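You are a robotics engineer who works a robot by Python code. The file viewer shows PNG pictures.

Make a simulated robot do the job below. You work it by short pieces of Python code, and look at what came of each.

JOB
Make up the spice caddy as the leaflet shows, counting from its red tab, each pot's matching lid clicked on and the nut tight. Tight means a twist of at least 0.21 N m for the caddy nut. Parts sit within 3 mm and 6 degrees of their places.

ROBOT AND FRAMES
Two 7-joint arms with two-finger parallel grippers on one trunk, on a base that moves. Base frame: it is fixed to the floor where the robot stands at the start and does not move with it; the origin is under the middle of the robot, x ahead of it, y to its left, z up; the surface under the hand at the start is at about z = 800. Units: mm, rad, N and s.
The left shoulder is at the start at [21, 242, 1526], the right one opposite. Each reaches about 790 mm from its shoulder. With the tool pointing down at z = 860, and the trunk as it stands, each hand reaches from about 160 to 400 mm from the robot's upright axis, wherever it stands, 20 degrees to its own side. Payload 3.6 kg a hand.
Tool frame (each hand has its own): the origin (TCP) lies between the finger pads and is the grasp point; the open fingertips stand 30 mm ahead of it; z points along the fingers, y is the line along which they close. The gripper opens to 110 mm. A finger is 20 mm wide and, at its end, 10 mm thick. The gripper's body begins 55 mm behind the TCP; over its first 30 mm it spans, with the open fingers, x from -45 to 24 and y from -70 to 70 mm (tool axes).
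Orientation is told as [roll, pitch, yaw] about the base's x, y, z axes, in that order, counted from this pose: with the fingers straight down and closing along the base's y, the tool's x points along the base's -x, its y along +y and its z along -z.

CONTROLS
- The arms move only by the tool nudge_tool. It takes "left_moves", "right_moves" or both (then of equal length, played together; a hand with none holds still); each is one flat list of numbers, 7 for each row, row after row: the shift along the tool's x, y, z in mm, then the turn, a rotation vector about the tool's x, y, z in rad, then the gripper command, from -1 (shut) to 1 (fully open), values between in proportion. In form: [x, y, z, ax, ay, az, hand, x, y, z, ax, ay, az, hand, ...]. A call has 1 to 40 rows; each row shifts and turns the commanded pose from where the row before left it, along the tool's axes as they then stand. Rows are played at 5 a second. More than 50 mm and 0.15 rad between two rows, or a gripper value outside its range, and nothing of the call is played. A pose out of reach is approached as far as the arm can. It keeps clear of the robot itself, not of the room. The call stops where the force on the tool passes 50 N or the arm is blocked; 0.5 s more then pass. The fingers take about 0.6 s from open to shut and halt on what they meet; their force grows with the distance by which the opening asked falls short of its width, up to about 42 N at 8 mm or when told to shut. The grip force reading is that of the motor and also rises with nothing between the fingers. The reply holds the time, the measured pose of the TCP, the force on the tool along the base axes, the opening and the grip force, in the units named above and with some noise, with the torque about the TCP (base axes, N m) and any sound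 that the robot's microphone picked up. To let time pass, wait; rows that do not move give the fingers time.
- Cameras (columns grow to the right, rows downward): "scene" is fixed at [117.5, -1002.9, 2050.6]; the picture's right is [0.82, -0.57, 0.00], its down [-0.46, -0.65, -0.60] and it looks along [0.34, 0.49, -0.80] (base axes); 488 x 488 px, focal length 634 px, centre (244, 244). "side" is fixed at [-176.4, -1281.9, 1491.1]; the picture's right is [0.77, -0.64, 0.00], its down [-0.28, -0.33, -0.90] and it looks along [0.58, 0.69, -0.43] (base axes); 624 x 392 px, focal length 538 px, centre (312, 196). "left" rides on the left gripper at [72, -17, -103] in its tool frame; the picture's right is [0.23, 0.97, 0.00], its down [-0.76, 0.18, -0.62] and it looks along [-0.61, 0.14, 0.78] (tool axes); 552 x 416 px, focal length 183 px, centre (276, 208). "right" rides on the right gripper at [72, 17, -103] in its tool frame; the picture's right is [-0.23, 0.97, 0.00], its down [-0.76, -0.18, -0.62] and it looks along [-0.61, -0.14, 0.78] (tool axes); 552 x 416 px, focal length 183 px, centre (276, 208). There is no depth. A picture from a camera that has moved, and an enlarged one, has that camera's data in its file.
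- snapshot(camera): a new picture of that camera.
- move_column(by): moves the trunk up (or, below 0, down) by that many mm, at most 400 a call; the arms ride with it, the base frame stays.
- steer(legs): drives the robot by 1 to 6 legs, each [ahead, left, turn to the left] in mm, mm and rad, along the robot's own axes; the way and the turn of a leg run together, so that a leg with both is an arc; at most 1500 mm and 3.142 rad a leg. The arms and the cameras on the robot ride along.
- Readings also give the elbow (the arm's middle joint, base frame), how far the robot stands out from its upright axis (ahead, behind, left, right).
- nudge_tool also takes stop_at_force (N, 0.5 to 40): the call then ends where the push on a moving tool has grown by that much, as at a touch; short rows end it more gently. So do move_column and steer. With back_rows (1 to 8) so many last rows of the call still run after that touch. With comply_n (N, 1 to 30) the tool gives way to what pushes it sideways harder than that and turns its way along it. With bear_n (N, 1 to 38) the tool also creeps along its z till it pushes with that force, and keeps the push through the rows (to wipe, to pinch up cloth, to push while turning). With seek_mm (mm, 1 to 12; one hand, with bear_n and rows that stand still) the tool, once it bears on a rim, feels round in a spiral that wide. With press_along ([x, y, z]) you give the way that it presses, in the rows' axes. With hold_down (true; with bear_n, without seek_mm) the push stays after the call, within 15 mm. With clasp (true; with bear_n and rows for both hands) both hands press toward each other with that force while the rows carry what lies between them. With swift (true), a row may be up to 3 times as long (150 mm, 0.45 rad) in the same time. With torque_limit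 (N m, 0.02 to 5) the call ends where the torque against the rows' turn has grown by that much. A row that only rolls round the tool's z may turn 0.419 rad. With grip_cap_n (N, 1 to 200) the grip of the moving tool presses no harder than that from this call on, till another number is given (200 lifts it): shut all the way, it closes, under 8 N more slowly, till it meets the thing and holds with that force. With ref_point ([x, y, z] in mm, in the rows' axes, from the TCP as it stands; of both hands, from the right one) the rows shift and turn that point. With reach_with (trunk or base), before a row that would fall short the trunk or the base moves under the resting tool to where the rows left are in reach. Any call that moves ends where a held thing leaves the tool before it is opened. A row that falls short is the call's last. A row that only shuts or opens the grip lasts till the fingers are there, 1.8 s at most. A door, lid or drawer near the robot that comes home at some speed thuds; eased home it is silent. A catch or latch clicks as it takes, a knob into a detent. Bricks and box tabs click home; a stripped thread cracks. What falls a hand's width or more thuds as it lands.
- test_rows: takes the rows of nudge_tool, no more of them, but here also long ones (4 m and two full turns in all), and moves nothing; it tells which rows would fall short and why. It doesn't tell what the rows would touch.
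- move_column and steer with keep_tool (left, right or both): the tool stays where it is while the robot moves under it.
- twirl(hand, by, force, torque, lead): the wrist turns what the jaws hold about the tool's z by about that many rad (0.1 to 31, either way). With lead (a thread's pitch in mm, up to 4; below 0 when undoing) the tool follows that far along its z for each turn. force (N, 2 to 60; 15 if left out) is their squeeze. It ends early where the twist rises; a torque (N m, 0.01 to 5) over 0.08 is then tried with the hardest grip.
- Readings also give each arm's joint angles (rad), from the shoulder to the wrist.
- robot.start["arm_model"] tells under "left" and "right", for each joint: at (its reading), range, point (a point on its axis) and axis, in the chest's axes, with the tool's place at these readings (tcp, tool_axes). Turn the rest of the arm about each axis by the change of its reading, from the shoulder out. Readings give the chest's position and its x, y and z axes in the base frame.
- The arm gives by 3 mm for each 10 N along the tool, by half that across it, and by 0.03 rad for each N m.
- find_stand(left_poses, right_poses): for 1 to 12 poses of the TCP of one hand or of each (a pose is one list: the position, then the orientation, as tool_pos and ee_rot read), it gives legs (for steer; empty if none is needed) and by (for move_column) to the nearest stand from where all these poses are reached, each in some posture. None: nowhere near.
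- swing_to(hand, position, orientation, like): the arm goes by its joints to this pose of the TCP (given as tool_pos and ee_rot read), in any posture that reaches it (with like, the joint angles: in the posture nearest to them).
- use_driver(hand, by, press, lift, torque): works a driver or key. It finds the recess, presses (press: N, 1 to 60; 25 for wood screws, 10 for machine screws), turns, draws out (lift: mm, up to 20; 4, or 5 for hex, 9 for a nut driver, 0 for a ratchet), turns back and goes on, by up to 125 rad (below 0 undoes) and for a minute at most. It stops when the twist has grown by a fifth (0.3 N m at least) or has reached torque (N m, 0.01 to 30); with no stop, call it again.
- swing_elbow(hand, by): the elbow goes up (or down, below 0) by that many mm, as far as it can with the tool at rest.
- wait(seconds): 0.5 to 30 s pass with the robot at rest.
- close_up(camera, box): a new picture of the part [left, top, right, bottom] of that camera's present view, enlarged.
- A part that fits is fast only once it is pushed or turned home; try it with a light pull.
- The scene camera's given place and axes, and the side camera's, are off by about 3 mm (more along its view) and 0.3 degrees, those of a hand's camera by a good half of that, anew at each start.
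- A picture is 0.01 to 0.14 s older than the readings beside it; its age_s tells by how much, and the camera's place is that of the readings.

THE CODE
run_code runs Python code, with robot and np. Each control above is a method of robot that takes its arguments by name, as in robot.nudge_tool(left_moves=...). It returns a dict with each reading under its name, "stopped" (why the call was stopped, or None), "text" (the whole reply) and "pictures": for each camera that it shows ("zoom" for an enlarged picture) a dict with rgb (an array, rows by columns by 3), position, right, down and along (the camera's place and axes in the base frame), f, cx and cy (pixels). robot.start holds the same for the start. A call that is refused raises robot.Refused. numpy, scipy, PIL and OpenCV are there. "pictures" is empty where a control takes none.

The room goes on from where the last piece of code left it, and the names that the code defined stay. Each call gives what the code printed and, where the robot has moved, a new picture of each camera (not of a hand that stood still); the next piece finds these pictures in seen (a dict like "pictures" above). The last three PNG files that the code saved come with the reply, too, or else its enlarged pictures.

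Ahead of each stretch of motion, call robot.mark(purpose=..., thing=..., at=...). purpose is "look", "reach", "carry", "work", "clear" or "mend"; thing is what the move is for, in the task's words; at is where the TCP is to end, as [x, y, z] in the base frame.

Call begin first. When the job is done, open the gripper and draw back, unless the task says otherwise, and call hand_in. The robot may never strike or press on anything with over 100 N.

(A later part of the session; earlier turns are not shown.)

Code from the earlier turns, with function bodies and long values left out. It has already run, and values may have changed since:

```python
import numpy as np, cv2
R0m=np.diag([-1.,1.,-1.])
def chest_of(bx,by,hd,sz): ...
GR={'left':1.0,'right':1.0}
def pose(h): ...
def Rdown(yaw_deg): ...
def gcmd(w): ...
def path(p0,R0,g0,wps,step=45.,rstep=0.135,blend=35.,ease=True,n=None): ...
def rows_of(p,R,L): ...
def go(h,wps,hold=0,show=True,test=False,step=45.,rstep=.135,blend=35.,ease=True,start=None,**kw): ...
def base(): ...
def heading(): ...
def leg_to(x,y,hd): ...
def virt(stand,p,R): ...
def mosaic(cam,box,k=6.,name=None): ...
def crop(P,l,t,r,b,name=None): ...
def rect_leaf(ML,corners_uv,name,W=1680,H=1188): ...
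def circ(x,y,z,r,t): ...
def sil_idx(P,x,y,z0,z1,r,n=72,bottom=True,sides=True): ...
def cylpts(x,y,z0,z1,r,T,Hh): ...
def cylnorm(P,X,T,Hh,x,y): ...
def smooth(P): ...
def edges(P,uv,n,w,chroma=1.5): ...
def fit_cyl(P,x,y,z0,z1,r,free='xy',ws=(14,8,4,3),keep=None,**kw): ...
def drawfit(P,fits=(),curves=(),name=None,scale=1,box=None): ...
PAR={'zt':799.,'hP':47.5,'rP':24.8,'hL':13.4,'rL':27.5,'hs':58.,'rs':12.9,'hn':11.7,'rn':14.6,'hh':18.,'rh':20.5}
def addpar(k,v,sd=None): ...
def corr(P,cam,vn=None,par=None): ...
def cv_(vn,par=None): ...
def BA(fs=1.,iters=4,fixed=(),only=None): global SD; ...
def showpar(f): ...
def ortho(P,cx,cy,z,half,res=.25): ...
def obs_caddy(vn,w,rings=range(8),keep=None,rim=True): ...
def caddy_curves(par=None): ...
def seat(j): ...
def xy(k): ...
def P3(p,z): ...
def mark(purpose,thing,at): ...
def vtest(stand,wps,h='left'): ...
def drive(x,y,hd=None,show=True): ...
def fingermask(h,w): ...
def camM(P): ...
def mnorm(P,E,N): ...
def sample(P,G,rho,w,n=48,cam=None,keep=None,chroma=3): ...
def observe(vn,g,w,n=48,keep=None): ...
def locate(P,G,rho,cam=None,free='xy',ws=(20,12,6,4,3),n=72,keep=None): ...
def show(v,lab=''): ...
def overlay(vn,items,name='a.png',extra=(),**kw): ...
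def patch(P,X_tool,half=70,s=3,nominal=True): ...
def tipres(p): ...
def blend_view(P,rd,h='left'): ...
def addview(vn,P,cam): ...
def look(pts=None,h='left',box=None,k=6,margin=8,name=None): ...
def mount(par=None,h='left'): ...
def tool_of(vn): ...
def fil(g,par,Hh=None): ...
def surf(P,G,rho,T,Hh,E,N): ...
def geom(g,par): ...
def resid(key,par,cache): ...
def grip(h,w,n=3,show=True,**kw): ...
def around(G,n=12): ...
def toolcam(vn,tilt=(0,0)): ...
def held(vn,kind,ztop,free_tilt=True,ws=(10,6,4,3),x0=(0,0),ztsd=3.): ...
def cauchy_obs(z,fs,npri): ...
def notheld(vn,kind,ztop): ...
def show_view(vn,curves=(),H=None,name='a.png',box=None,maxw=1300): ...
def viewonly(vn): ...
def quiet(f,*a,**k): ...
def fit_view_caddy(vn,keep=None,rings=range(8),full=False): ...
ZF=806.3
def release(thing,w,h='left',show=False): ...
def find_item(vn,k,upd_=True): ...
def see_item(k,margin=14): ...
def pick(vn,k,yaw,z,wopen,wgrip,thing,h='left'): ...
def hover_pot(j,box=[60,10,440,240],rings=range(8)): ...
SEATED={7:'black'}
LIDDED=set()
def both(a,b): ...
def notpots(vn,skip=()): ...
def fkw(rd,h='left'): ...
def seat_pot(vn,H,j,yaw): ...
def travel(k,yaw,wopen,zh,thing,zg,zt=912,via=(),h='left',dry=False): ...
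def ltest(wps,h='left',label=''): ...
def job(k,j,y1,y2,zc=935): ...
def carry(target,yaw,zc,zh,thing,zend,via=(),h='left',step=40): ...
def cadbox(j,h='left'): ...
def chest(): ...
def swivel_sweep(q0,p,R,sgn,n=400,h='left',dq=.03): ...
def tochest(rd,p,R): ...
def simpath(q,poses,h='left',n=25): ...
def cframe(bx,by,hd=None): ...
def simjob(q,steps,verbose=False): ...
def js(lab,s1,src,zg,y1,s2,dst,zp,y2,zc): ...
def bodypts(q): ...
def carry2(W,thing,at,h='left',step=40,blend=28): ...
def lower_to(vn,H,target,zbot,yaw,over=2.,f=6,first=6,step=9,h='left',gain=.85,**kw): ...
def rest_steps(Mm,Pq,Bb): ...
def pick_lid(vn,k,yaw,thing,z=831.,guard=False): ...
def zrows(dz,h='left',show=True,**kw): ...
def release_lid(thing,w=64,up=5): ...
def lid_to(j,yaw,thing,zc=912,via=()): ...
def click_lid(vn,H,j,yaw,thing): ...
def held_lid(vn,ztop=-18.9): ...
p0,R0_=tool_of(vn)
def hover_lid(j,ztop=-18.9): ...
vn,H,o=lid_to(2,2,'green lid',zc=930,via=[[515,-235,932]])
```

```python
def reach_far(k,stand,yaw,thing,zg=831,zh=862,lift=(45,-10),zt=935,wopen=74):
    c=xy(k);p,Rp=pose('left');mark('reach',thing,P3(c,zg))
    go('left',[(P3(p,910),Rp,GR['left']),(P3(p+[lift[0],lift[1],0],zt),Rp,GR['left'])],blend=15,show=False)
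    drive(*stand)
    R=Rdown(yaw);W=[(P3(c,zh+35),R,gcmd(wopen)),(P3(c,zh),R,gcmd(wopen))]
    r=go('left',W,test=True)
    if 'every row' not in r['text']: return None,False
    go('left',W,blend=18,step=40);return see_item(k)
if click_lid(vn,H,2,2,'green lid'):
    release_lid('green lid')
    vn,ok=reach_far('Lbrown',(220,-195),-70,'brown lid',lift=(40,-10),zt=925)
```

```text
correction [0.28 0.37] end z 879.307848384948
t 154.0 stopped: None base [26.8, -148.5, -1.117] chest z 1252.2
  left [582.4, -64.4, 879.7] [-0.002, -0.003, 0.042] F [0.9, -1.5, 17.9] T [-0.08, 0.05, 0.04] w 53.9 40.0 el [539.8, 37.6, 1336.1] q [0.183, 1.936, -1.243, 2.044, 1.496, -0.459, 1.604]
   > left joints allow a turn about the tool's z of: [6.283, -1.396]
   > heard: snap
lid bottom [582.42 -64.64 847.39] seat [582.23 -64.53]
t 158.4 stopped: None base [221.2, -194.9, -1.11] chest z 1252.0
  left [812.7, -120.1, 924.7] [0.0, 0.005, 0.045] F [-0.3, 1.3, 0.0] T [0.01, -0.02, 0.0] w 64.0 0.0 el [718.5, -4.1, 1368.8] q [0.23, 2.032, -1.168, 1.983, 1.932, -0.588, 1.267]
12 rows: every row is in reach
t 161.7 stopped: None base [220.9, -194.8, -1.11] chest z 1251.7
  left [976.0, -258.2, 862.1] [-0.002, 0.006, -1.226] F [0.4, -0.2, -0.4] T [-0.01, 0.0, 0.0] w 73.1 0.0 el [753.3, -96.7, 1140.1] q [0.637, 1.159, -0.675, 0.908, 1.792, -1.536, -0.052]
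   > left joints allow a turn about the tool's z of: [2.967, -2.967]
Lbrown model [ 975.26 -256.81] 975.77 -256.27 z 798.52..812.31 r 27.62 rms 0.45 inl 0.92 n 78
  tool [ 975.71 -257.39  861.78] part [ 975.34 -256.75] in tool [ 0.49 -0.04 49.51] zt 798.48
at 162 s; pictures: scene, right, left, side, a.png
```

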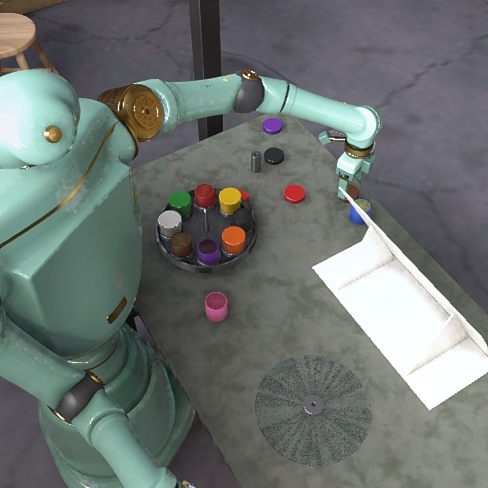

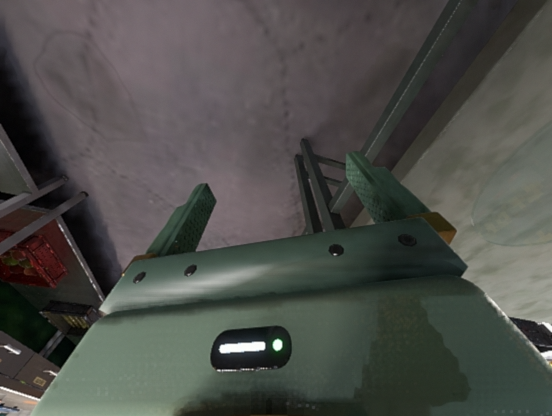

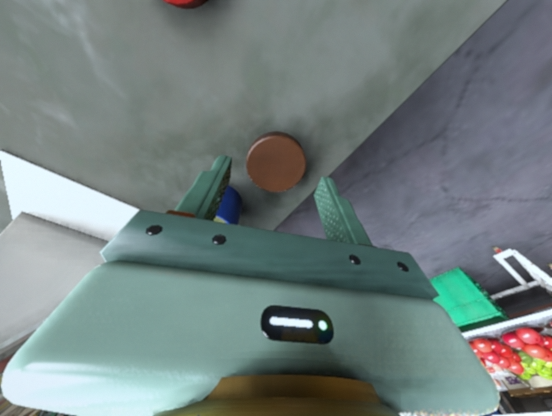

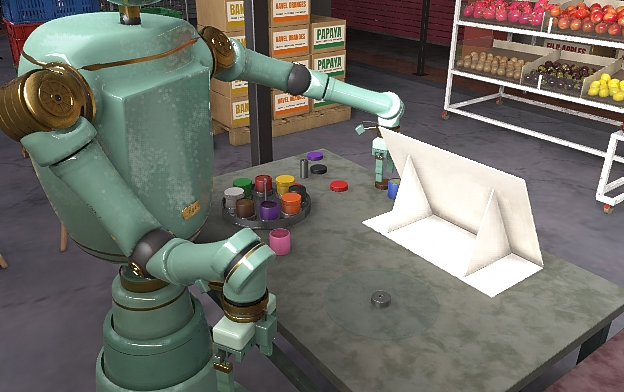

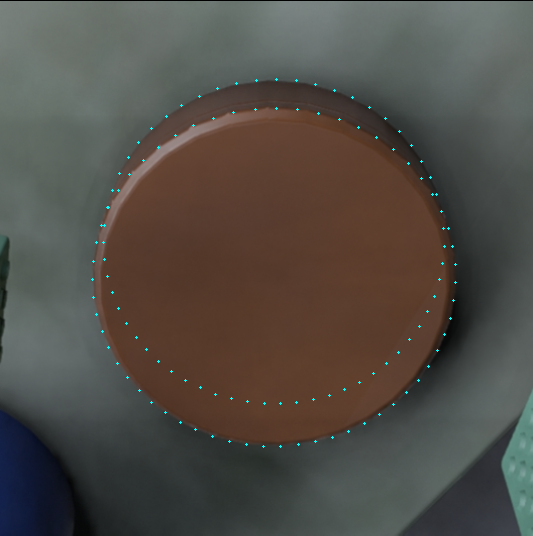

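```python
def carry_far(j,stand,yaw,thing,lift=(-45,15),zc=938):
    s=seat(j);p,Rp=pose('left');mark('carry',thing,P3(s,880))
    go('left',[(P3(p,885),Rp,None),(P3(p+[lift[0],lift[1],0],zc),Rp,None)],step=36,blend=22,show=False)
    drive(*stand);R=Rdown(yaw)
    if carry2([(P3(s,zc),R,None),(P3(s,901),R,None)],thing,P3(s,880),step=38,blend=20): return hover_lid(j)
pick_lid(vn,'Lbrown',-70,'brown lid')
vn,H,o=carry_far(4,(30,-150),-75,'brown lid')
```

```text
t 163.9 stopped: None base [220.9, -194.8, -1.11] chest z 1251.7
  left [974.5, -256.6, 832.6] [0.003, -0.001, -1.216] F [1.3, -0.8, 1.1] T [0.0, -0.01, 0.0] w 54.5 39.3 el [746.8, -107.9, 1124.7] q [0.628, 1.096, -0.677, 0.82, 1.742, -1.461, -0.115]
   > left joints allow a turn about the tool's z of: [2.793, -3.142]
t 167.4 stopped: None base [24.5, -146.7, -1.108] chest z 1251.1
  left [738.7, -193.2, 938.0] [0.003, -0.002, -1.214] F [0.7, -0.1, 0.3] T [-0.01, -0.04, -0.02] w 54.5 39.2 el [561.1, 15.3, 1223.5] q [0.421, 1.513, -0.663, 1.41, 1.986, -1.456, 0.185]
9 rows: every row is in reach
t 169.4 stopped: None base [24.9, -146.7, -1.108] chest z 1251.5
  left [521.0, -171.5, 899.4] [-0.007, -0.002, -1.309] F [0.1, -0.9, -0.2] T [-0.02, 0.01, 0.0] w 54.5 39.4 el [553.9, 33.1, 1290.8] q [0.22, 1.77, -0.927, 2.262, 1.422, -0.976, 0.801]
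   > left joints allow a turn about the tool's z of: [3.84, -2.094]
top edge only -0.25 -0.15 z -32.69..-18.90 r 27.62 rms 0.34 inl 0.98 n 53
whole outline -0.02 -0.18 z -32.97..-19.18 r 27.62 rms 0.39 inl 0.98 n 119
w30 caddy fit n 107 med 0.22 view corr [-0.22  0.    0.4   0.03 -0.15  0.1 ]
[ 520.53 -171.74  899.05] lid bottom [ 520.17 -171.9   866.08] seat [ 520.35 -172.47]
at 169 s; pictures: scene, right, left, side, a.png
```

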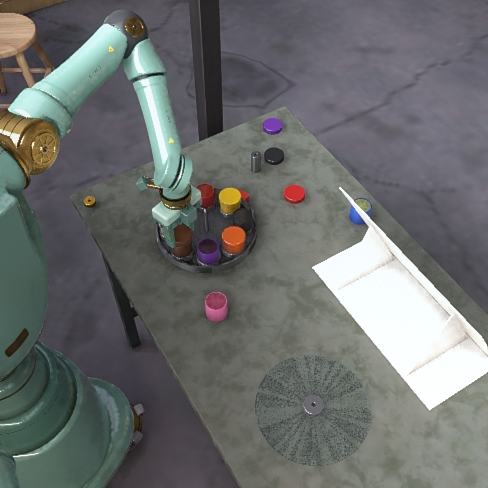

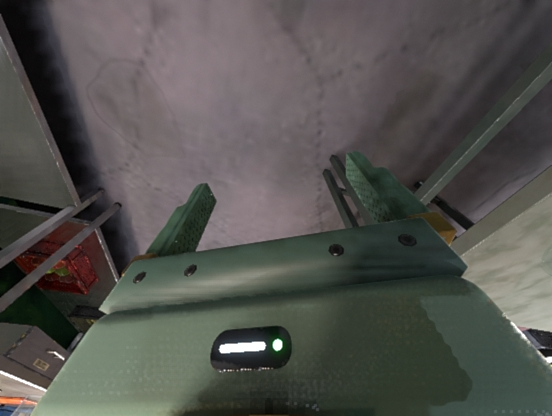

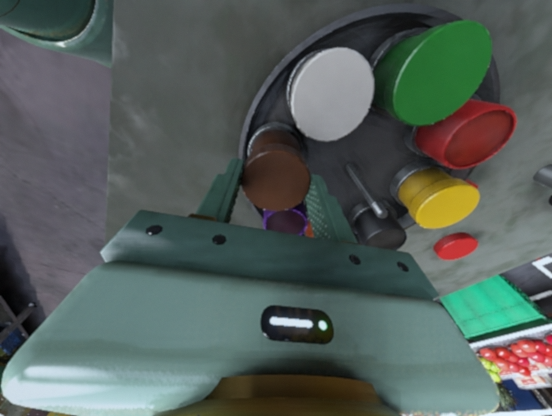

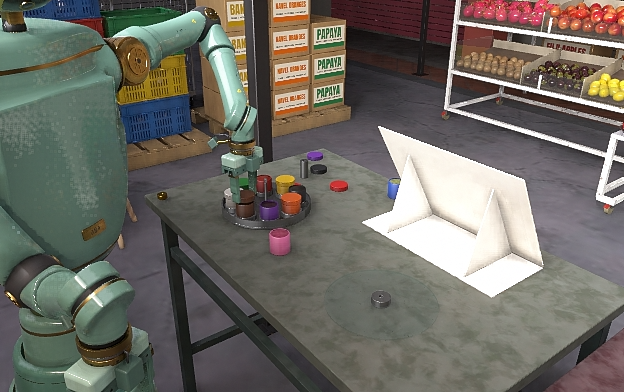

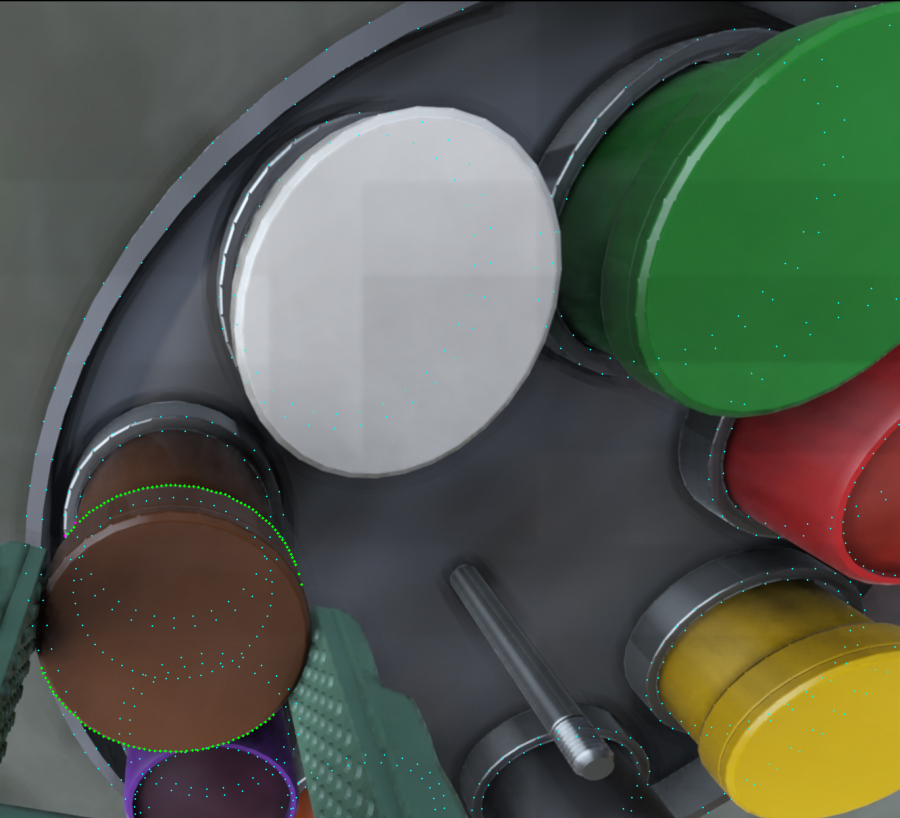

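```python
def reach_far(k,stand,yaw,thing,zg=831,zh=862,lift=(45,-10),zt=940,wopen=74,z1=928):
    c=xy(k);p,Rp=pose('left');mark('reach',thing,P3(c,zg))
    go('left',[(P3(p,z1),Rp,GR['left']),(P3(p+[lift[0],lift[1],0],zt),Rp,GR['left'])],blend=12,show=False)
    drive(*stand)
    R=Rdown(yaw);W=[(P3(c,zh+40),R,gcmd(wopen)),(P3(c,zh),R,gcmd(wopen))]
    r=go('left',W,test=True)
    if 'every row' not in r['text']: return None,False
    go('left',W,blend=18,step=40);return see_item(k)
if click_lid(vn,H,4,-75,'brown lid'):
    release_lid('brown lid')
    vn,ok=reach_far('Lpurple',(218,-95),-55,'purple lid',lift=(35,15))
```

```text
correction [ 0.03 -0.6 ] end z 879.9729347871665
t 171.0 stopped: None base [24.9, -146.7, -1.108] chest z 1251.6
  left [520.1, -173.8, 880.7] [0.002, 0.004, -1.309] F [-0.3, 2.3, 14.9] T [0.04, -0.02, 0.02] w 54.5 39.4 el [557.3, 34.9, 1267.7] q [0.201, 1.703, -0.932, 2.222, 1.37, -0.998, 0.826]
   > left joints allow a turn about the tool's z of: [3.84, -2.094]
   > heard: snap
lid bottom [ 519.95 -173.68  847.73] seat [ 520.35 -172.47]
t 175.2 stopped: None base [217.6, -95.4, -1.109] chest z 1250.6
  left [749.9, -103.2, 940.1] [0.003, 0.003, -1.305] F [0.3, 0.1, -0.9] T [0.0, 0.01, 0.0] w 64.2 0.0 el [727.1, 98.0, 1340.6] q [0.295, 1.936, -0.953, 2.234, 1.644, -0.909, 0.564]
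9 rows: every row is in reach
t 177.7 stopped: None base [217.2, -95.5, -1.109] chest z 1250.9
  left [963.0, 63.2, 862.0] [0.001, 0.002, -0.966] F [-0.2, 0.7, 0.2] T [0.01, -0.02, 0.02] w 74.4 0.0 el [743.8, 95.1, 1241.0] q [0.471, 1.63, -1.372, 1.054, 2.522, -0.927, -0.48]
   > left joints allow a turn about the tool's z of: [2.443, -3.491]
Lpurple model [965.38  62.56] 965.90 62.94 z 798.47..812.27 r 27.62 rms 0.31 inl 0.91 n 78
  tool [962.78  63.49 862.34] part [965.47  62.64] in tool [-2.29  1.73 50.08] zt 798.47
at 178 s; pictures: scene, right, left, side, a.png
```

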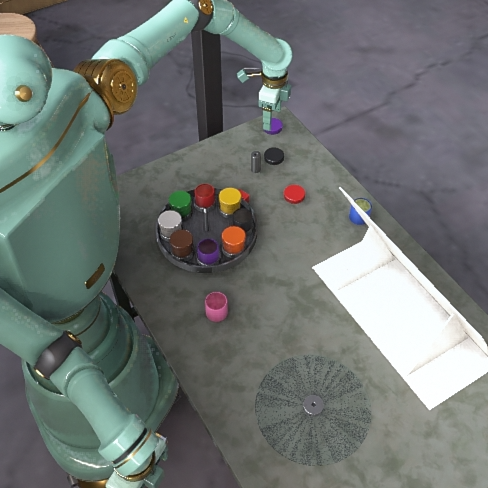

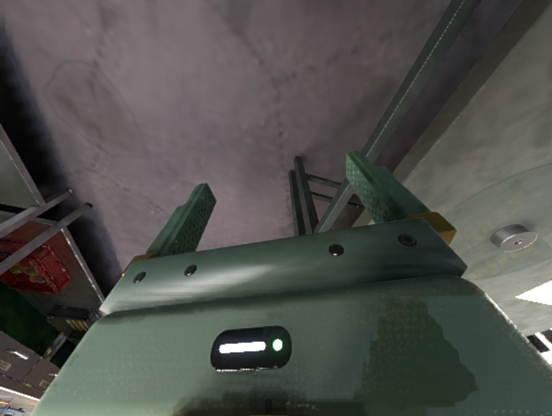

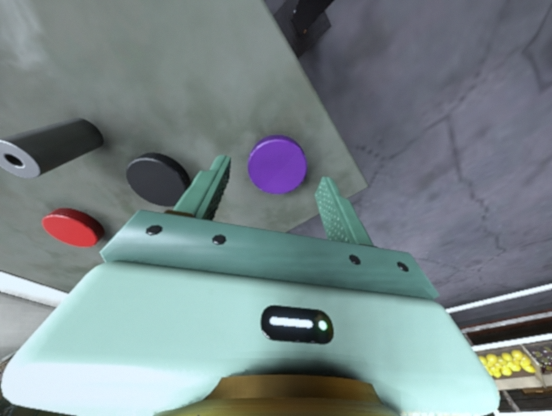

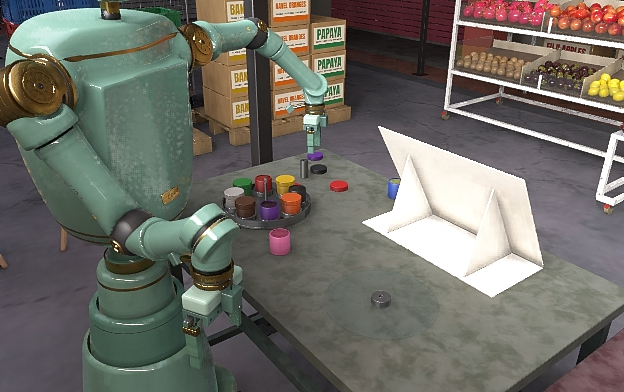

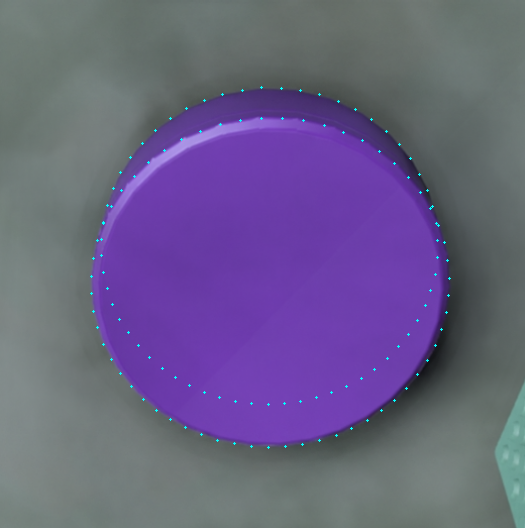

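```python
pick_lid(vn,'Lpurple',-55,'purple lid')
vn,H,o=carry_far(5,(128,-92),-38,'purple lid',lift=(-40,-30))
```

```text
t 180.3 stopped: None base [217.2, -95.5, -1.109] chest z 1250.8
  left [966.1, 62.2, 830.5] [0.0, -0.001, -0.956] F [-0.3, -0.4, -0.1] T [0.0, -0.02, 0.0] w 54.3 36.5 el [747.8, 83.0, 1210.6] q [0.452, 1.531, -1.377, 0.937, 2.552, -0.909, -0.527]
   > left joints allow a turn about the tool's z of: [2.443, -3.491]
t 183.5 stopped: None base [131.9, -94.1, -1.108] chest z 1250.4
  left [840.4, 34.1, 939.3] [0.0, -0.001, -0.956] F [-0.4, -0.1, -0.4] T [0.0, -0.05, -0.02] w 54.3 36.9 el [638.8, 118.9, 1322.3] q [0.443, 1.899, -1.258, 1.459, 2.388, -0.916, -0.223]
13 rows: every row is in reach
t 186.4 stopped: None base [132.0, -94.1, -1.11] chest z 1250.0
  left [560.6, -223.9, 903.7] [0.003, -0.002, -0.66] F [1.0, -0.8, 0.1] T [0.0, -0.01, -0.02] w 54.3 36.8 el [637.9, 56.3, 1104.8] q [0.178, 1.124, -0.473, 2.264, 1.616, -1.934, 1.892]
   > left joints allow a turn about the tool's z of: [4.887, -1.047]
top edge only -1.03 -0.02 z -32.69..-18.90 r 27.62 rms 0.29 inl 1.00 n 52
whole outline -1.73 -0.16 z -31.86..-18.07 r 27.62 rms 0.24 inl 0.99 n 119
w32 caddy fit n 72 med 0.25 view corr [-0.59 -0.18  0.11  0.21 -0.41 -0.55]
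[ 560.2  -224.18  903.15] lid bottom [ 558.84 -223.22  871.28] seat [ 561.51 -225.74]
at 186 s; pictures: scene, right, left, side, a.png
```

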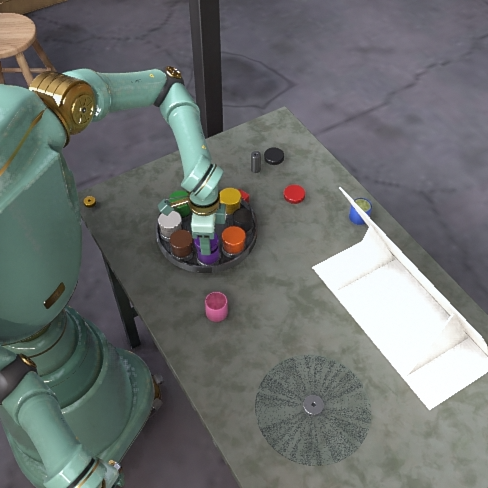

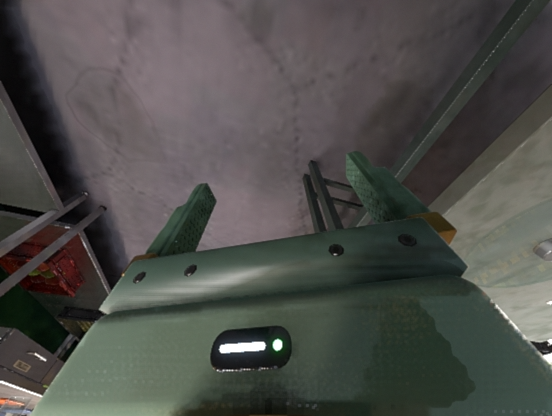

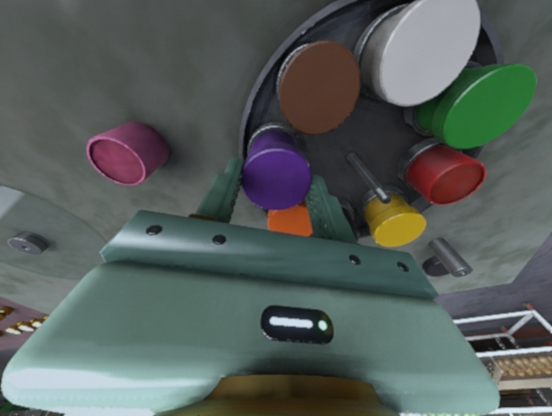

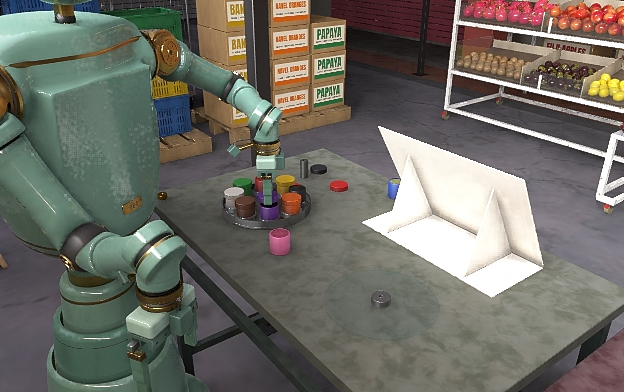

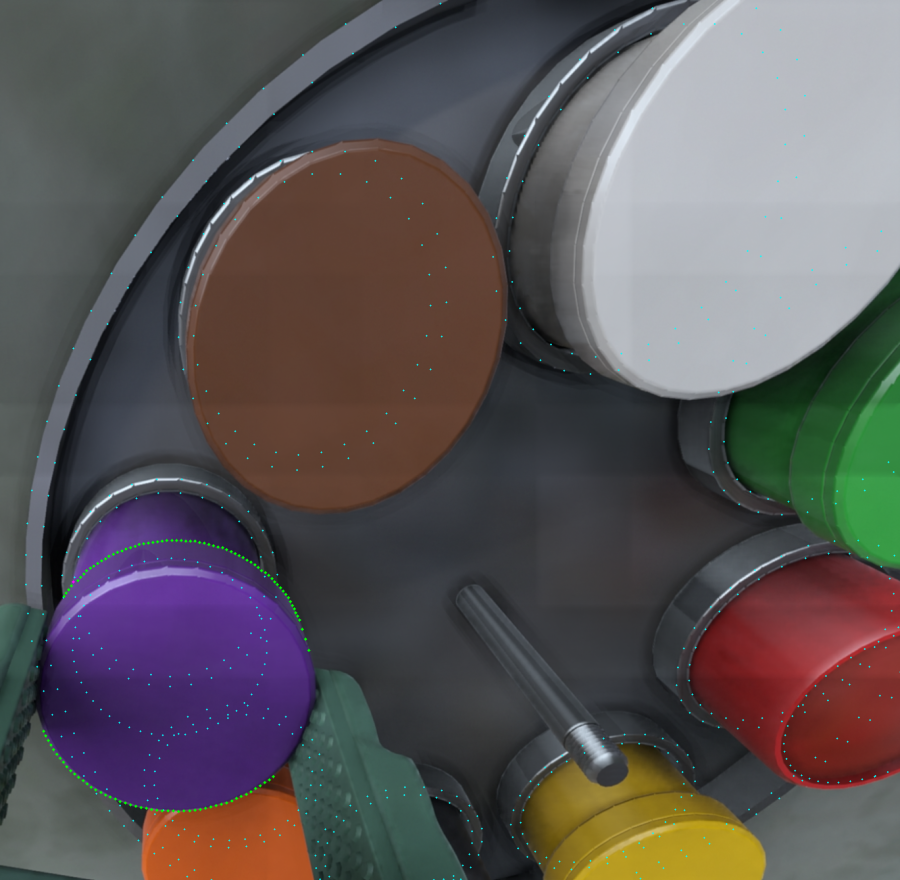

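```python
if click_lid(vn,H,5,-38,'purple lid'):
    release_lid('purple lid')
    vn,ok=travel('Lred',-38,74,862,'red lid',831,zt=912)
```

```text
correction [ 2.57 -2.27] end z 878.8607838638462
t 188.3 stopped: None base [132.0, -94.0, -1.108] chest z 1250.5
  left [562.5, -226.9, 877.2] [0.005, -0.006, -0.666] F [-1.4, 2.7, 17.7] T [0.13, -0.24, 0.02] w 54.0 36.1 el [626.0, 54.0, 1090.4] q [0.152, 1.073, -0.492, 2.197, 1.524, -1.888, 1.819]
   > left joints allow a turn about the tool's z of: [4.712, -1.222]
   > heard: snap
lid bottom [ 561.3  -225.95  845.33] seat [ 561.51 -225.74]
10 rows: every row is in reach
t 191.7 stopped: None base [132.0, -94.1, -1.108] chest z 1248.6
  left [857.5, -177.4, 861.9] [-0.002, -0.002, -0.657] F [0.7, 0.3, 0.6] T [0.04, -0.01, -0.01] w 74.1 0.0 el [646.7, 14.3, 1097.8] q [0.417, 1.04, -0.244, 1.105, 1.606, -1.744, 0.703]
   > left joints allow a turn about the tool's z of: [3.665, -2.269]
Lred model [ 858.46 -178.16] 858.32 -176.79 z 798.50..812.29 r 27.62 rms 0.35 inl 0.96 n 78
  tool [ 857.72 -178.38  862.  ] part [ 858.45 -178.06] in tool [-0.29  0.76 49.71] zt 798.51
at 192 s; pictures: scene, left, side, a.png
```

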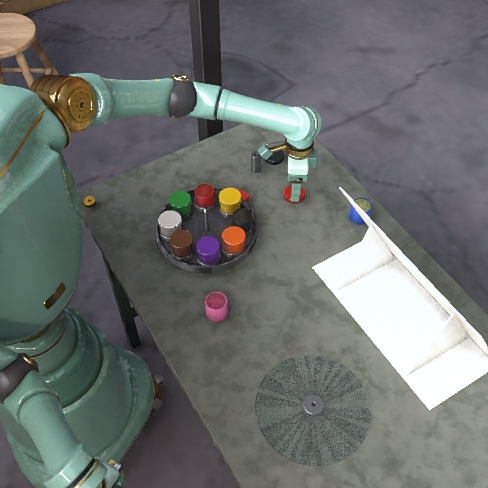

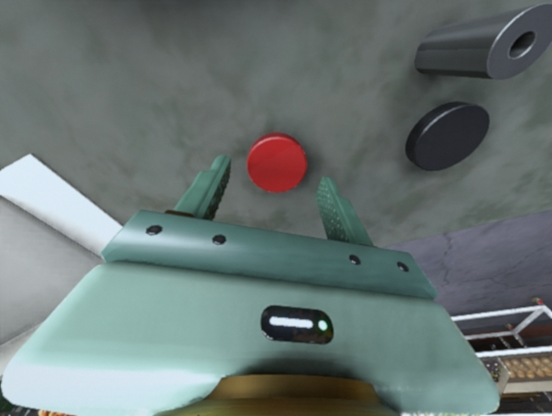

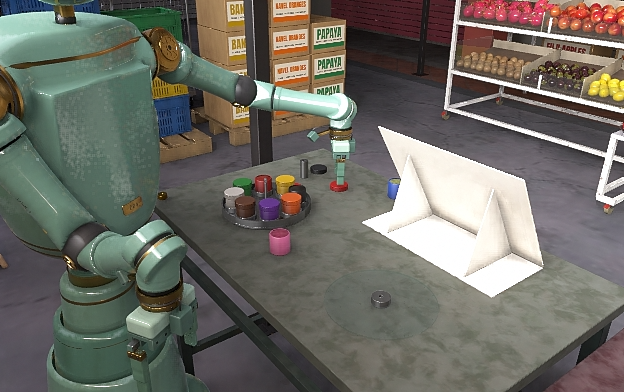

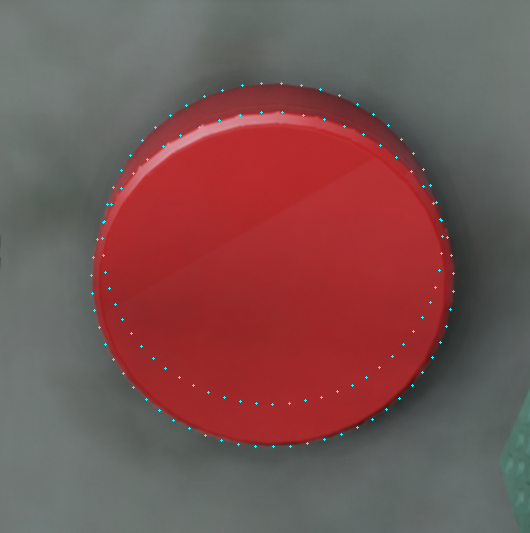

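```python
pick_lid(vn,'Lred',-38,'red lid')
vn,H,o=lid_to(1,-38,'red lid')
```

```text
t 193.9 stopped: None base [132.0, -94.1, -1.108] chest z 1248.6
  left [859.0, -178.5, 831.3] [0.0, -0.001, -0.668] F [1.1, 0.6, -0.5] T [-0.01, -0.03, -0.01] w 54.3 39.6 el [640.9, 1.5, 1083.0] q [0.443, 0.977, -0.264, 1.002, 1.529, -1.667, 0.611]
   > left joints allow a turn about the tool's z of: [3.491, -2.443]
10 rows: every row is in reach
t 196.4 stopped: None base [132.0, -94.1, -1.108] chest z 1250.2
  left [649.8, -73.9, 901.5] [-0.001, 0.002, -0.659] F [0.2, -0.8, -0.6] T [0.03, -0.01, -0.02] w 54.3 39.1 el [548.9, 193.9, 1128.7] q [-0.85, 0.925, 0.649, 2.218, 1.611, -1.803, 1.208]
   > left joints allow a turn about the tool's z of: [4.189, -1.745]
top edge only 1.04 -0.10 z -32.69..-18.90 r 27.62 rms 0.27 inl 1.00 n 52
whole outline 0.48 -0.20 z -32.03..-18.24 r 27.62 rms 0.49 inl 0.80 n 118
w34 caddy fit n 51 med 0.17 view corr [-0.12 -0.05  0.18 -0.01  0.01 -0.2 ]
[649.13 -73.47 900.72] lid bottom [649.84 -74.18 868.03] seat [649.02 -73.02]
at 196 s; pictures: scene, left, side, a.png
```

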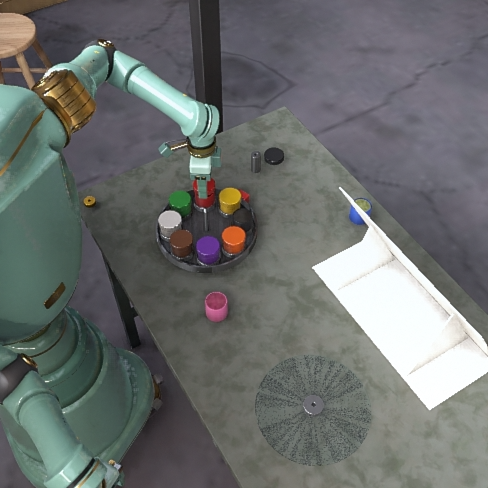

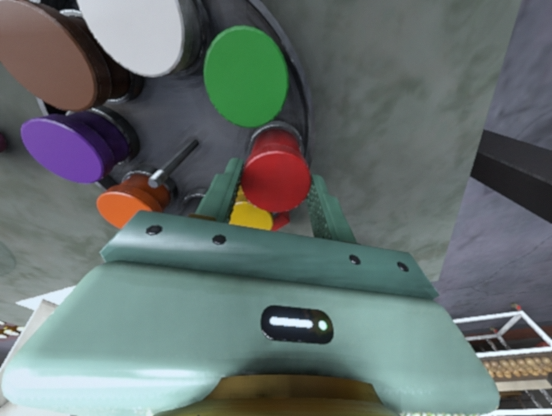

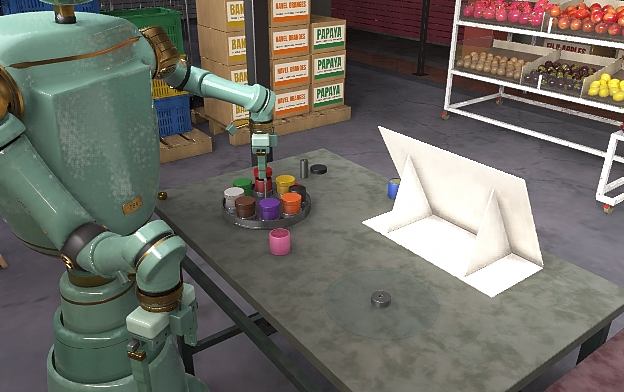

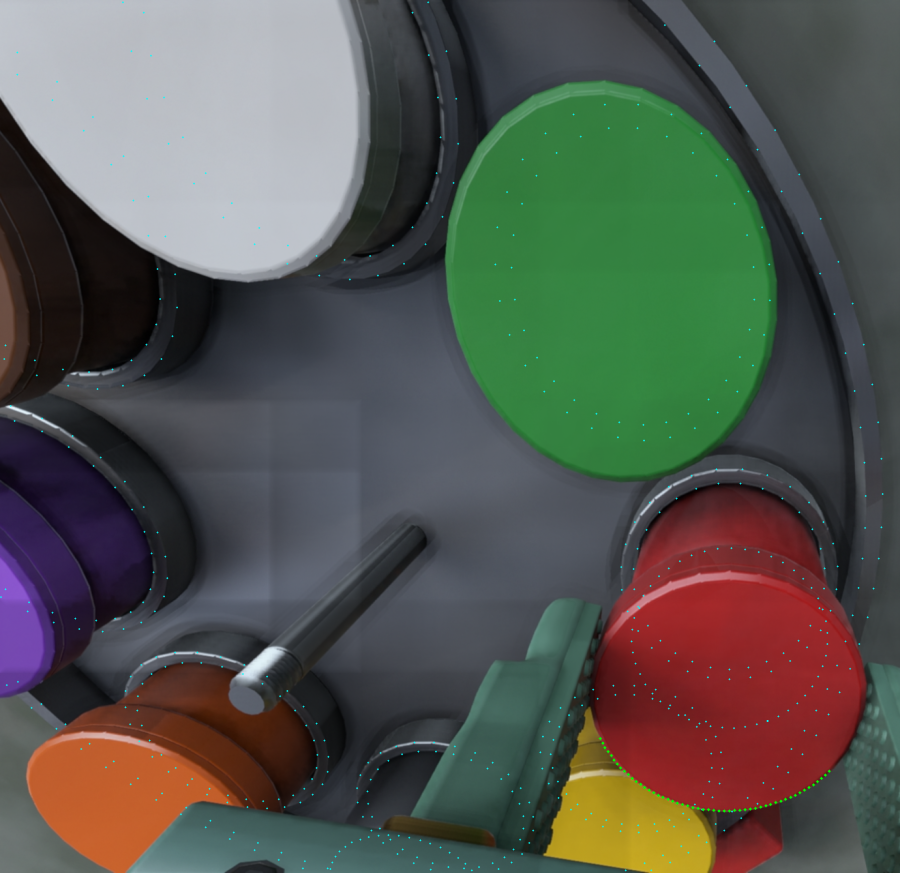

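```python
if click_lid(vn,H,1,-38,'red lid'):
    release_lid('red lid')
    vn,ok=travel('Lblack',-42,72,862,'black lid',831,zt=914)
```

```text
correction [-0.85  1.1 ] end z 879.6890281625351
t 198.3 stopped: None base [132.0, -94.1, -1.11] chest z 1251.0
  left [649.4, -71.7, 878.1] [-0.001, 0.0, -0.659] F [0.2, -2.0, 13.5] T [-0.03, 0.12, 0.01] w 54.3 39.3 el [539.1, 190.2, 1113.2] q [-0.792, 0.888, 0.562, 2.166, 1.531, -1.766, 1.154]
   > left joints allow a turn about the tool's z of: [4.189, -1.745]
   > heard: snap
lid bottom [650.14 -72.44 845.41] seat [649.02 -73.02]
9 rows: every row is in reach
t 201.8 stopped: None base [132.0, -94.1, -1.11] chest z 1250.9
  left [897.8, -34.5, 861.6] [-0.002, -0.008, -0.731] F [-0.1, 0.2, -0.1] T [0.0, 0.02, 0.03] w 71.4 0.0 el [637.4, 75.5, 1129.3] q [0.021, 1.173, 0.066, 0.955, 1.723, -1.585, 0.241]
   > left joints allow a turn about the tool's z of: [3.142, -2.793]
Lblack model [897.59 -36.13] 897.75 -35.86 z 798.51..812.30 r 27.62 rms 0.26 inl 1.00 n 78
  tool [897.33 -34.73 860.77] part [897.61 -36.09] in tool [-0.78 -0.74 48.48] zt 798.51
at 202 s; pictures: scene, left, side, a.png
```

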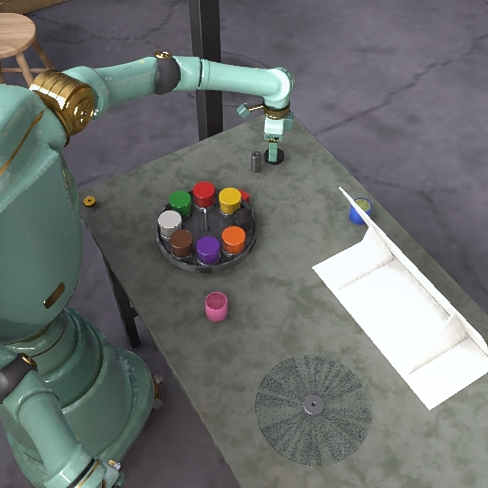

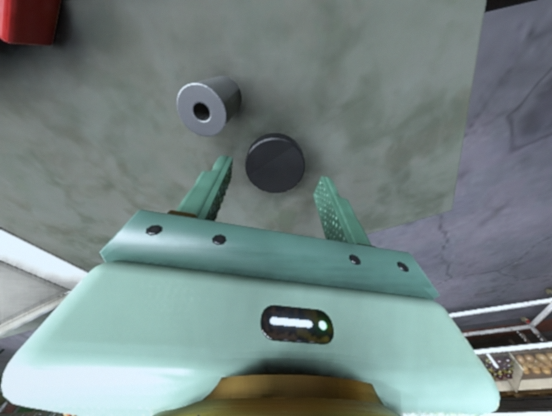

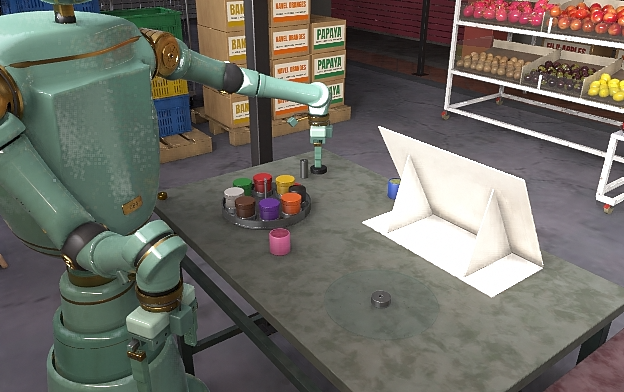

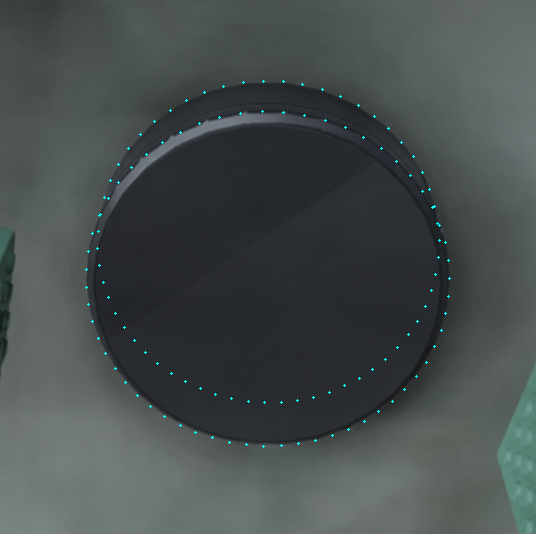

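```python
vs=look(around(geom(('item','sleeve'),PAR)),margin=10)
for i in range(6): PAR['v_%s_%d'%(vs,i)]=PAR['v_%s_%d'%(vn,i)]
find_item(vs,'sleeve');Q=cv_(vs);G=geom(('item','sleeve'),PAR);print(G)
o=locate(Q,(G[0],G[1],G[3],G[3],4.5),0,None,free='xyr',ws=(8,5,3));show(o,'hole')
o2=locate(Q,(G[0],G[1],G[3],G[3],G[4]),0,None,free='xyr',ws=(4,3));show(o2,'top')
overlay(vs,['sleeve'],name='b.png',extra=[circ(o['x'],o['y'],o['a'],o['r'],np.linspace(0,6.28,30))])
pick_lid(vn,'Lblack',-42,'black lid')
p,Rp=pose('left');s=seat(7);R=Rdown(-108)
if carry2([(P3(p,918),Rp,None),(P3(s,918),R,None),(P3(s,901),R,None)],'black lid',P3(s,880),step=38,blend=20): vn,H,o=hover_lid(7)
```

```text
sleeve model [830.34 -43.15] 830.27 -43.82 z 798.51..856.06 r 12.95 rms 0.59 inl 0.84 n 95
  tool [897.35 -34.35 860.39] part [830.32 -43.2 ] in tool [ 44.08 -51.29   4.05] zt 798.53
(np.float64(830.3195358457106), np.float64(-43.202384083522404), np.float64(798.529817877274), np.float64(856.1314088795984), np.float64(12.947135459214195))
hole 830.30 -43.22 z 856.13..856.13 r 4.53 rms 0.13 inl 1.00 n 72
top 830.31 -43.20 z 856.13..856.13 r 12.94 rms 0.22 inl 1.00 n 72
t 204.5 stopped: None base [132.0, -94.1, -1.108] chest z 1250.9
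  left [897.1, -36.2, 833.1] [0.004, 0.007, -0.734] F [-0.2, -0.7, 0.8] T [-0.01, -0.01, 0.04] w 54.0 38.8 el [637.6, 57.2, 1110.6] q [0.143, 1.105, -0.009, 0.846, 1.637, -1.553, 0.178]
   > left joints allow a turn about the tool's z of: [3.142, -2.793]
13 rows: every row is in reach
t 207.5 stopped: None base [132.0, -94.1, -1.108] chest z 1250.2
  left [679.8, -192.7, 898.5] [0.0, 0.0, -1.886] F [-0.2, 0.4, -0.1] T [0.02, -0.02, 0.02] w 54.0 39.0 el [640.0, 90.5, 1139.4] q [-0.093, 1.243, -0.103, 1.967, 1.679, -1.719, 0.162]
   > left joints allow a turn about the tool's z of: [3.142, -2.793]
top edge only -0.11 -0.50 z -32.67..-18.90 r 27.62 rms 0.48 inl 1.00 n 52
whole outline 0.25 -0.32 z -33.14..-19.37 r 27.62 rms 0.46 inl 0.93 n 117
w37 caddy fit n 65 med 0.20 view corr [ 0.6   0.44 -0.49 -0.36  0.35 -0.26]
[ 681.27 -192.87  899.32] lid bottom [ 680.88 -193.02  866.18] seat [ 681.57 -193.1 ]
at 208 s; pictures: scene, left, side, b.png, a.png
```

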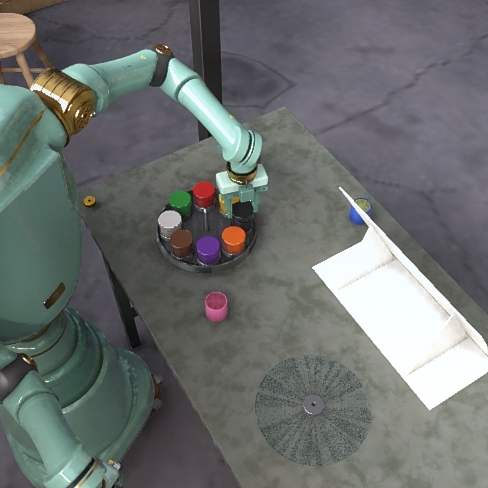

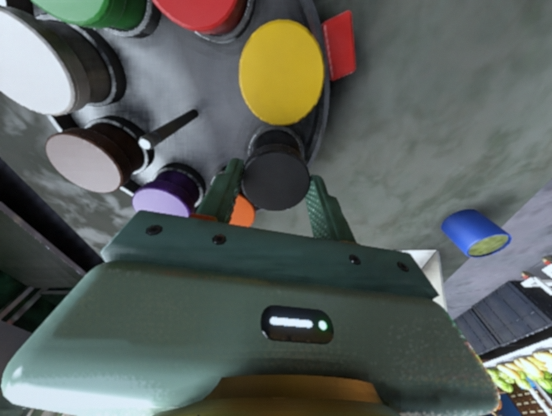

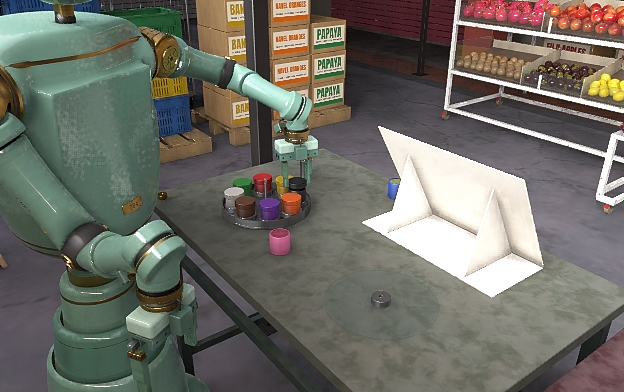

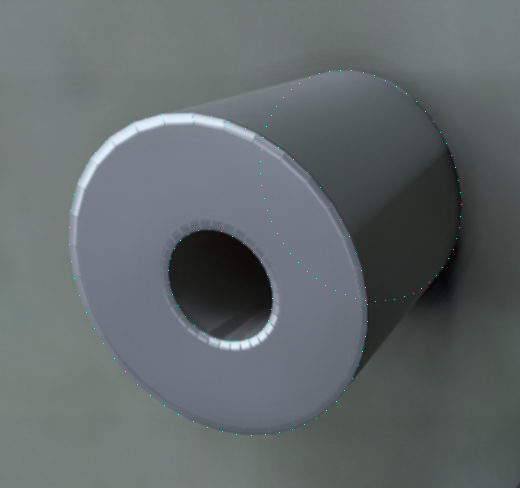

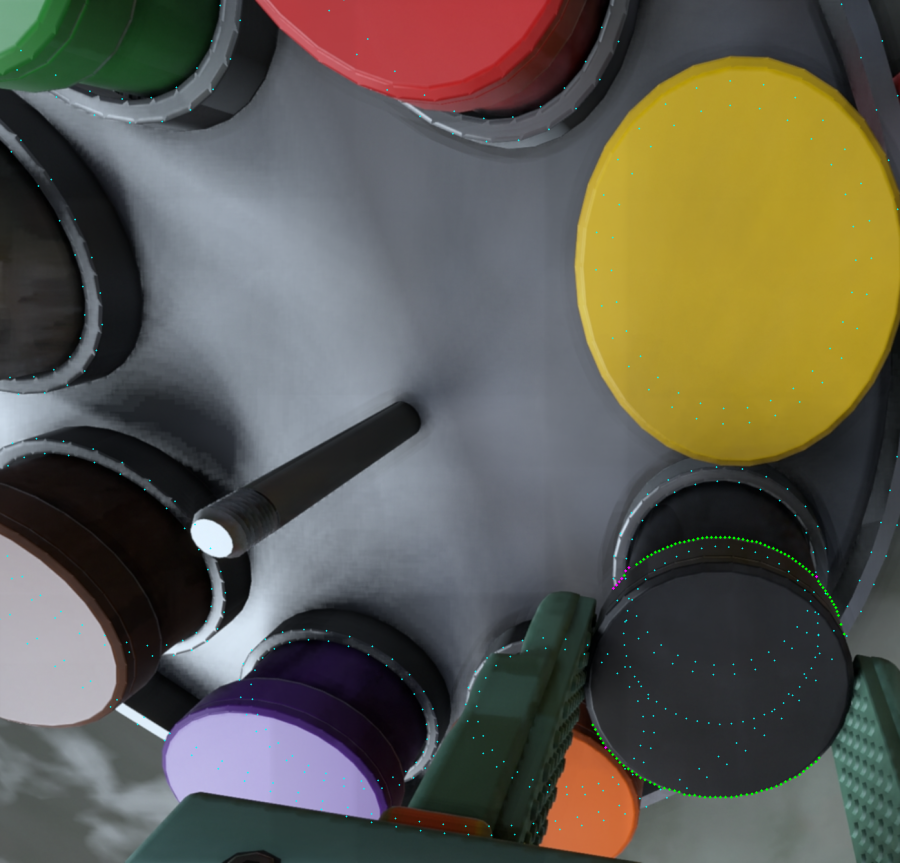

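```python
if click_lid(vn,H,7,-108,'black lid'):
    release_lid('black lid')
    vn,ok=travel('sleeve',-75,48,902,'sleeve',859,zt=914)
print(LIDDED)
cen=np.array([PAR['cx'],PAR['cy']]);print(cen)
for v_ in('w3','w4','w7','w9','w11','w15','w17','w21','w24','w26','w28','w30','w32','w34','w37'):
    Q=cv_(v_)
    o=locate(Q,(*cen,892.5,892.5,2.8),0,'left',free='xyz',ws=(8,5,3),n=36)
    o2=locate(Q,(*cen,ZF,880,4.0),0,'left',free='xyr',ws=(5,3),n=48,keep=lambda P,uv,X:X[:,2]<878)
    show(o,v_+' top');show(o2,'      shaft')
```

```text
correction [ 0.64 -0.05] end z 880.1418824858422
t 209.1 stopped: None base [132.0, -94.0, -1.108] chest z 1251.3
  left [681.8, -193.5, 879.5] [0.003, 0.002, -1.885] F [-0.9, 2.7, 16.2] T [0.1, 0.04, 0.0] w 54.0 38.9 el [637.1, 86.6, 1126.5] q [-0.066, 1.189, -0.147, 1.925, 1.621, -1.709, 0.133]
   > left joints allow a turn about the tool's z of: [3.142, -2.793]
   > heard: snap
lid bottom [ 681.53 -193.61  846.36] seat [ 681.57 -193.1 ]
8 rows: every row is in reach
t 212.2 stopped: None base [132.0, -94.1, -1.108] chest z 1249.9
  left [831.6, -40.9, 904.8] [-0.007, -0.005, -1.307] F [1.2, -0.1, -0.4] T [-0.02, -0.03, -0.02] w 47.9 0.0 el [610.0, 142.6, 1139.7] q [-0.562, 1.141, 0.6, 1.475, 1.784, -1.731, 0.002]
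   > left joints allow a turn about the tool's z of: [2.967, -2.967]
sleeve model [830.29 -43.18] 831.02 -43.35 z 798.56..856.17 r 12.95 rms 0.45 inl 0.99 n 95
  tool [831.2 -40.1 904.7] part [830.34 -43.16] in tool [-2.51 -1.27 48.59] zt 798.55
{0, 1, 2, 3, 4, 5, 6, 7}
[ 605.25 -149.34]
w3 top 609.66 -146.98 z 900.91..900.91 r 2.80 rms 0.22 inl 0.97 n 36
      shaft 605.08 -149.38 z 806.30..880.00 r 3.94 rms 0.14 inl 0.97 n 40
w4 top 609.02 -147.57 z 898.26..898.26 r 2.80 rms 0.19 inl 1.00 n 36
      shaft 605.08 -149.39 z 806.30..880.00 r 3.95 rms 0.13 inl 1.00 n 40
w7 top 597.48 -146.58 z 900.53..900.53 r 2.80 rms 0.19 inl 0.92 n 36
      shaft 605.36 -149.50 z 806.30..880.00 r 3.95 rms 0.19 inl 1.00 n 40
w9 top 608.22 -143.95 z 899.83..899.83 r 2.80 rms 0.15 inl 1.00 n 36
      shaft 605.55 -149.43 z 806.30..880.00 r 3.63 rms 0.21 inl 0.93 n 40
w11 top none
      shaft 605.28 -149.53 z 806.30..880.00 r 3.95 rms 0.37 inl 0.95 n 40
w15 top 599.86 -151.21 z 898.86..898.86 r 2.80 rms 0.22 inl 1.00 n 36
      shaft 605.37 -149.19 z 806.30..880.00 r 3.94 rms 0.22 inl 1.00 n 39
w17 top 602.28 -155.25 z 899.79..899.79 r 2.80 rms 0.15 inl 1.00 n 36
      shaft 605.34 -149.17 z 806.30..880.00 r 3.99 rms 0.11 inl 1.00 n 40
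w21 top 600.60 -140.10 z 902.73..902.73 r 2.80 rms 0.16 inl 0.89 n 36
      shaft 605.50 -149.46 z 806.30..880.00 r 3.78 rms 0.16 inl 0.85 n 39
w24 top 608.74 -143.02 z 901.71..901.71 r 2.80 rms 0.09 inl 0.97 n 36
      shaft 605.54 -149.42 z 806.30..880.00 r 3.64 rms 0.23 inl 0.90 n 40
w26 top 602.79 -154.81 z 899.60..899.60 r 2.80 rms 0.13 inl 0.94 n 36
      shaft 605.33 -149.19 z 806.30..880.00 r 3.99 rms 0.17 inl 0.95 n 40
w28 top 599.21 -145.23 z 900.69..900.69 r 2.80 rms 0.11 inl 0.97 n 36
      shaft 605.43 -149.47 z 806.30..880.00 r 4.01 rms 0.17 inl 0.82 n 39
w30 top 597.20 -146.30 z 901.34..901.34 r 2.80 rms 0.13 inl 0.97 n 35
      shaft 605.42 -149.52 z 806.30..880.00 r 3.95 rms 0.13 inl 1.00 n 40
w32 top 599.51 -151.62 z 899.52..899.52 r 2.80 rms 0.12 inl 1.00 n 35
      shaft 605.46 -149.27 z 806.30..880.00 r 4.05 rms 0.14 inl 0.93 n 40
w34 top 603.48 -141.60 z 901.98..901.98 r 2.80 rms 0.13 inl 0.86 n 36
      shaft 605.22 -149.62 z 806.30..880.00 r 4.01 rms 0.11 inl 0.82 n 40
w37 top 611.19 -147.09 z 901.77..901.77 r 2.80 rms 0.21 inl 1.00 n 36
      shaft 605.08 -149.41 z 806.30..880.00 r 3.93 rms 0.10 inl 1.00 n 40
at 212 s; pictures: scene, left, side, a.png
```

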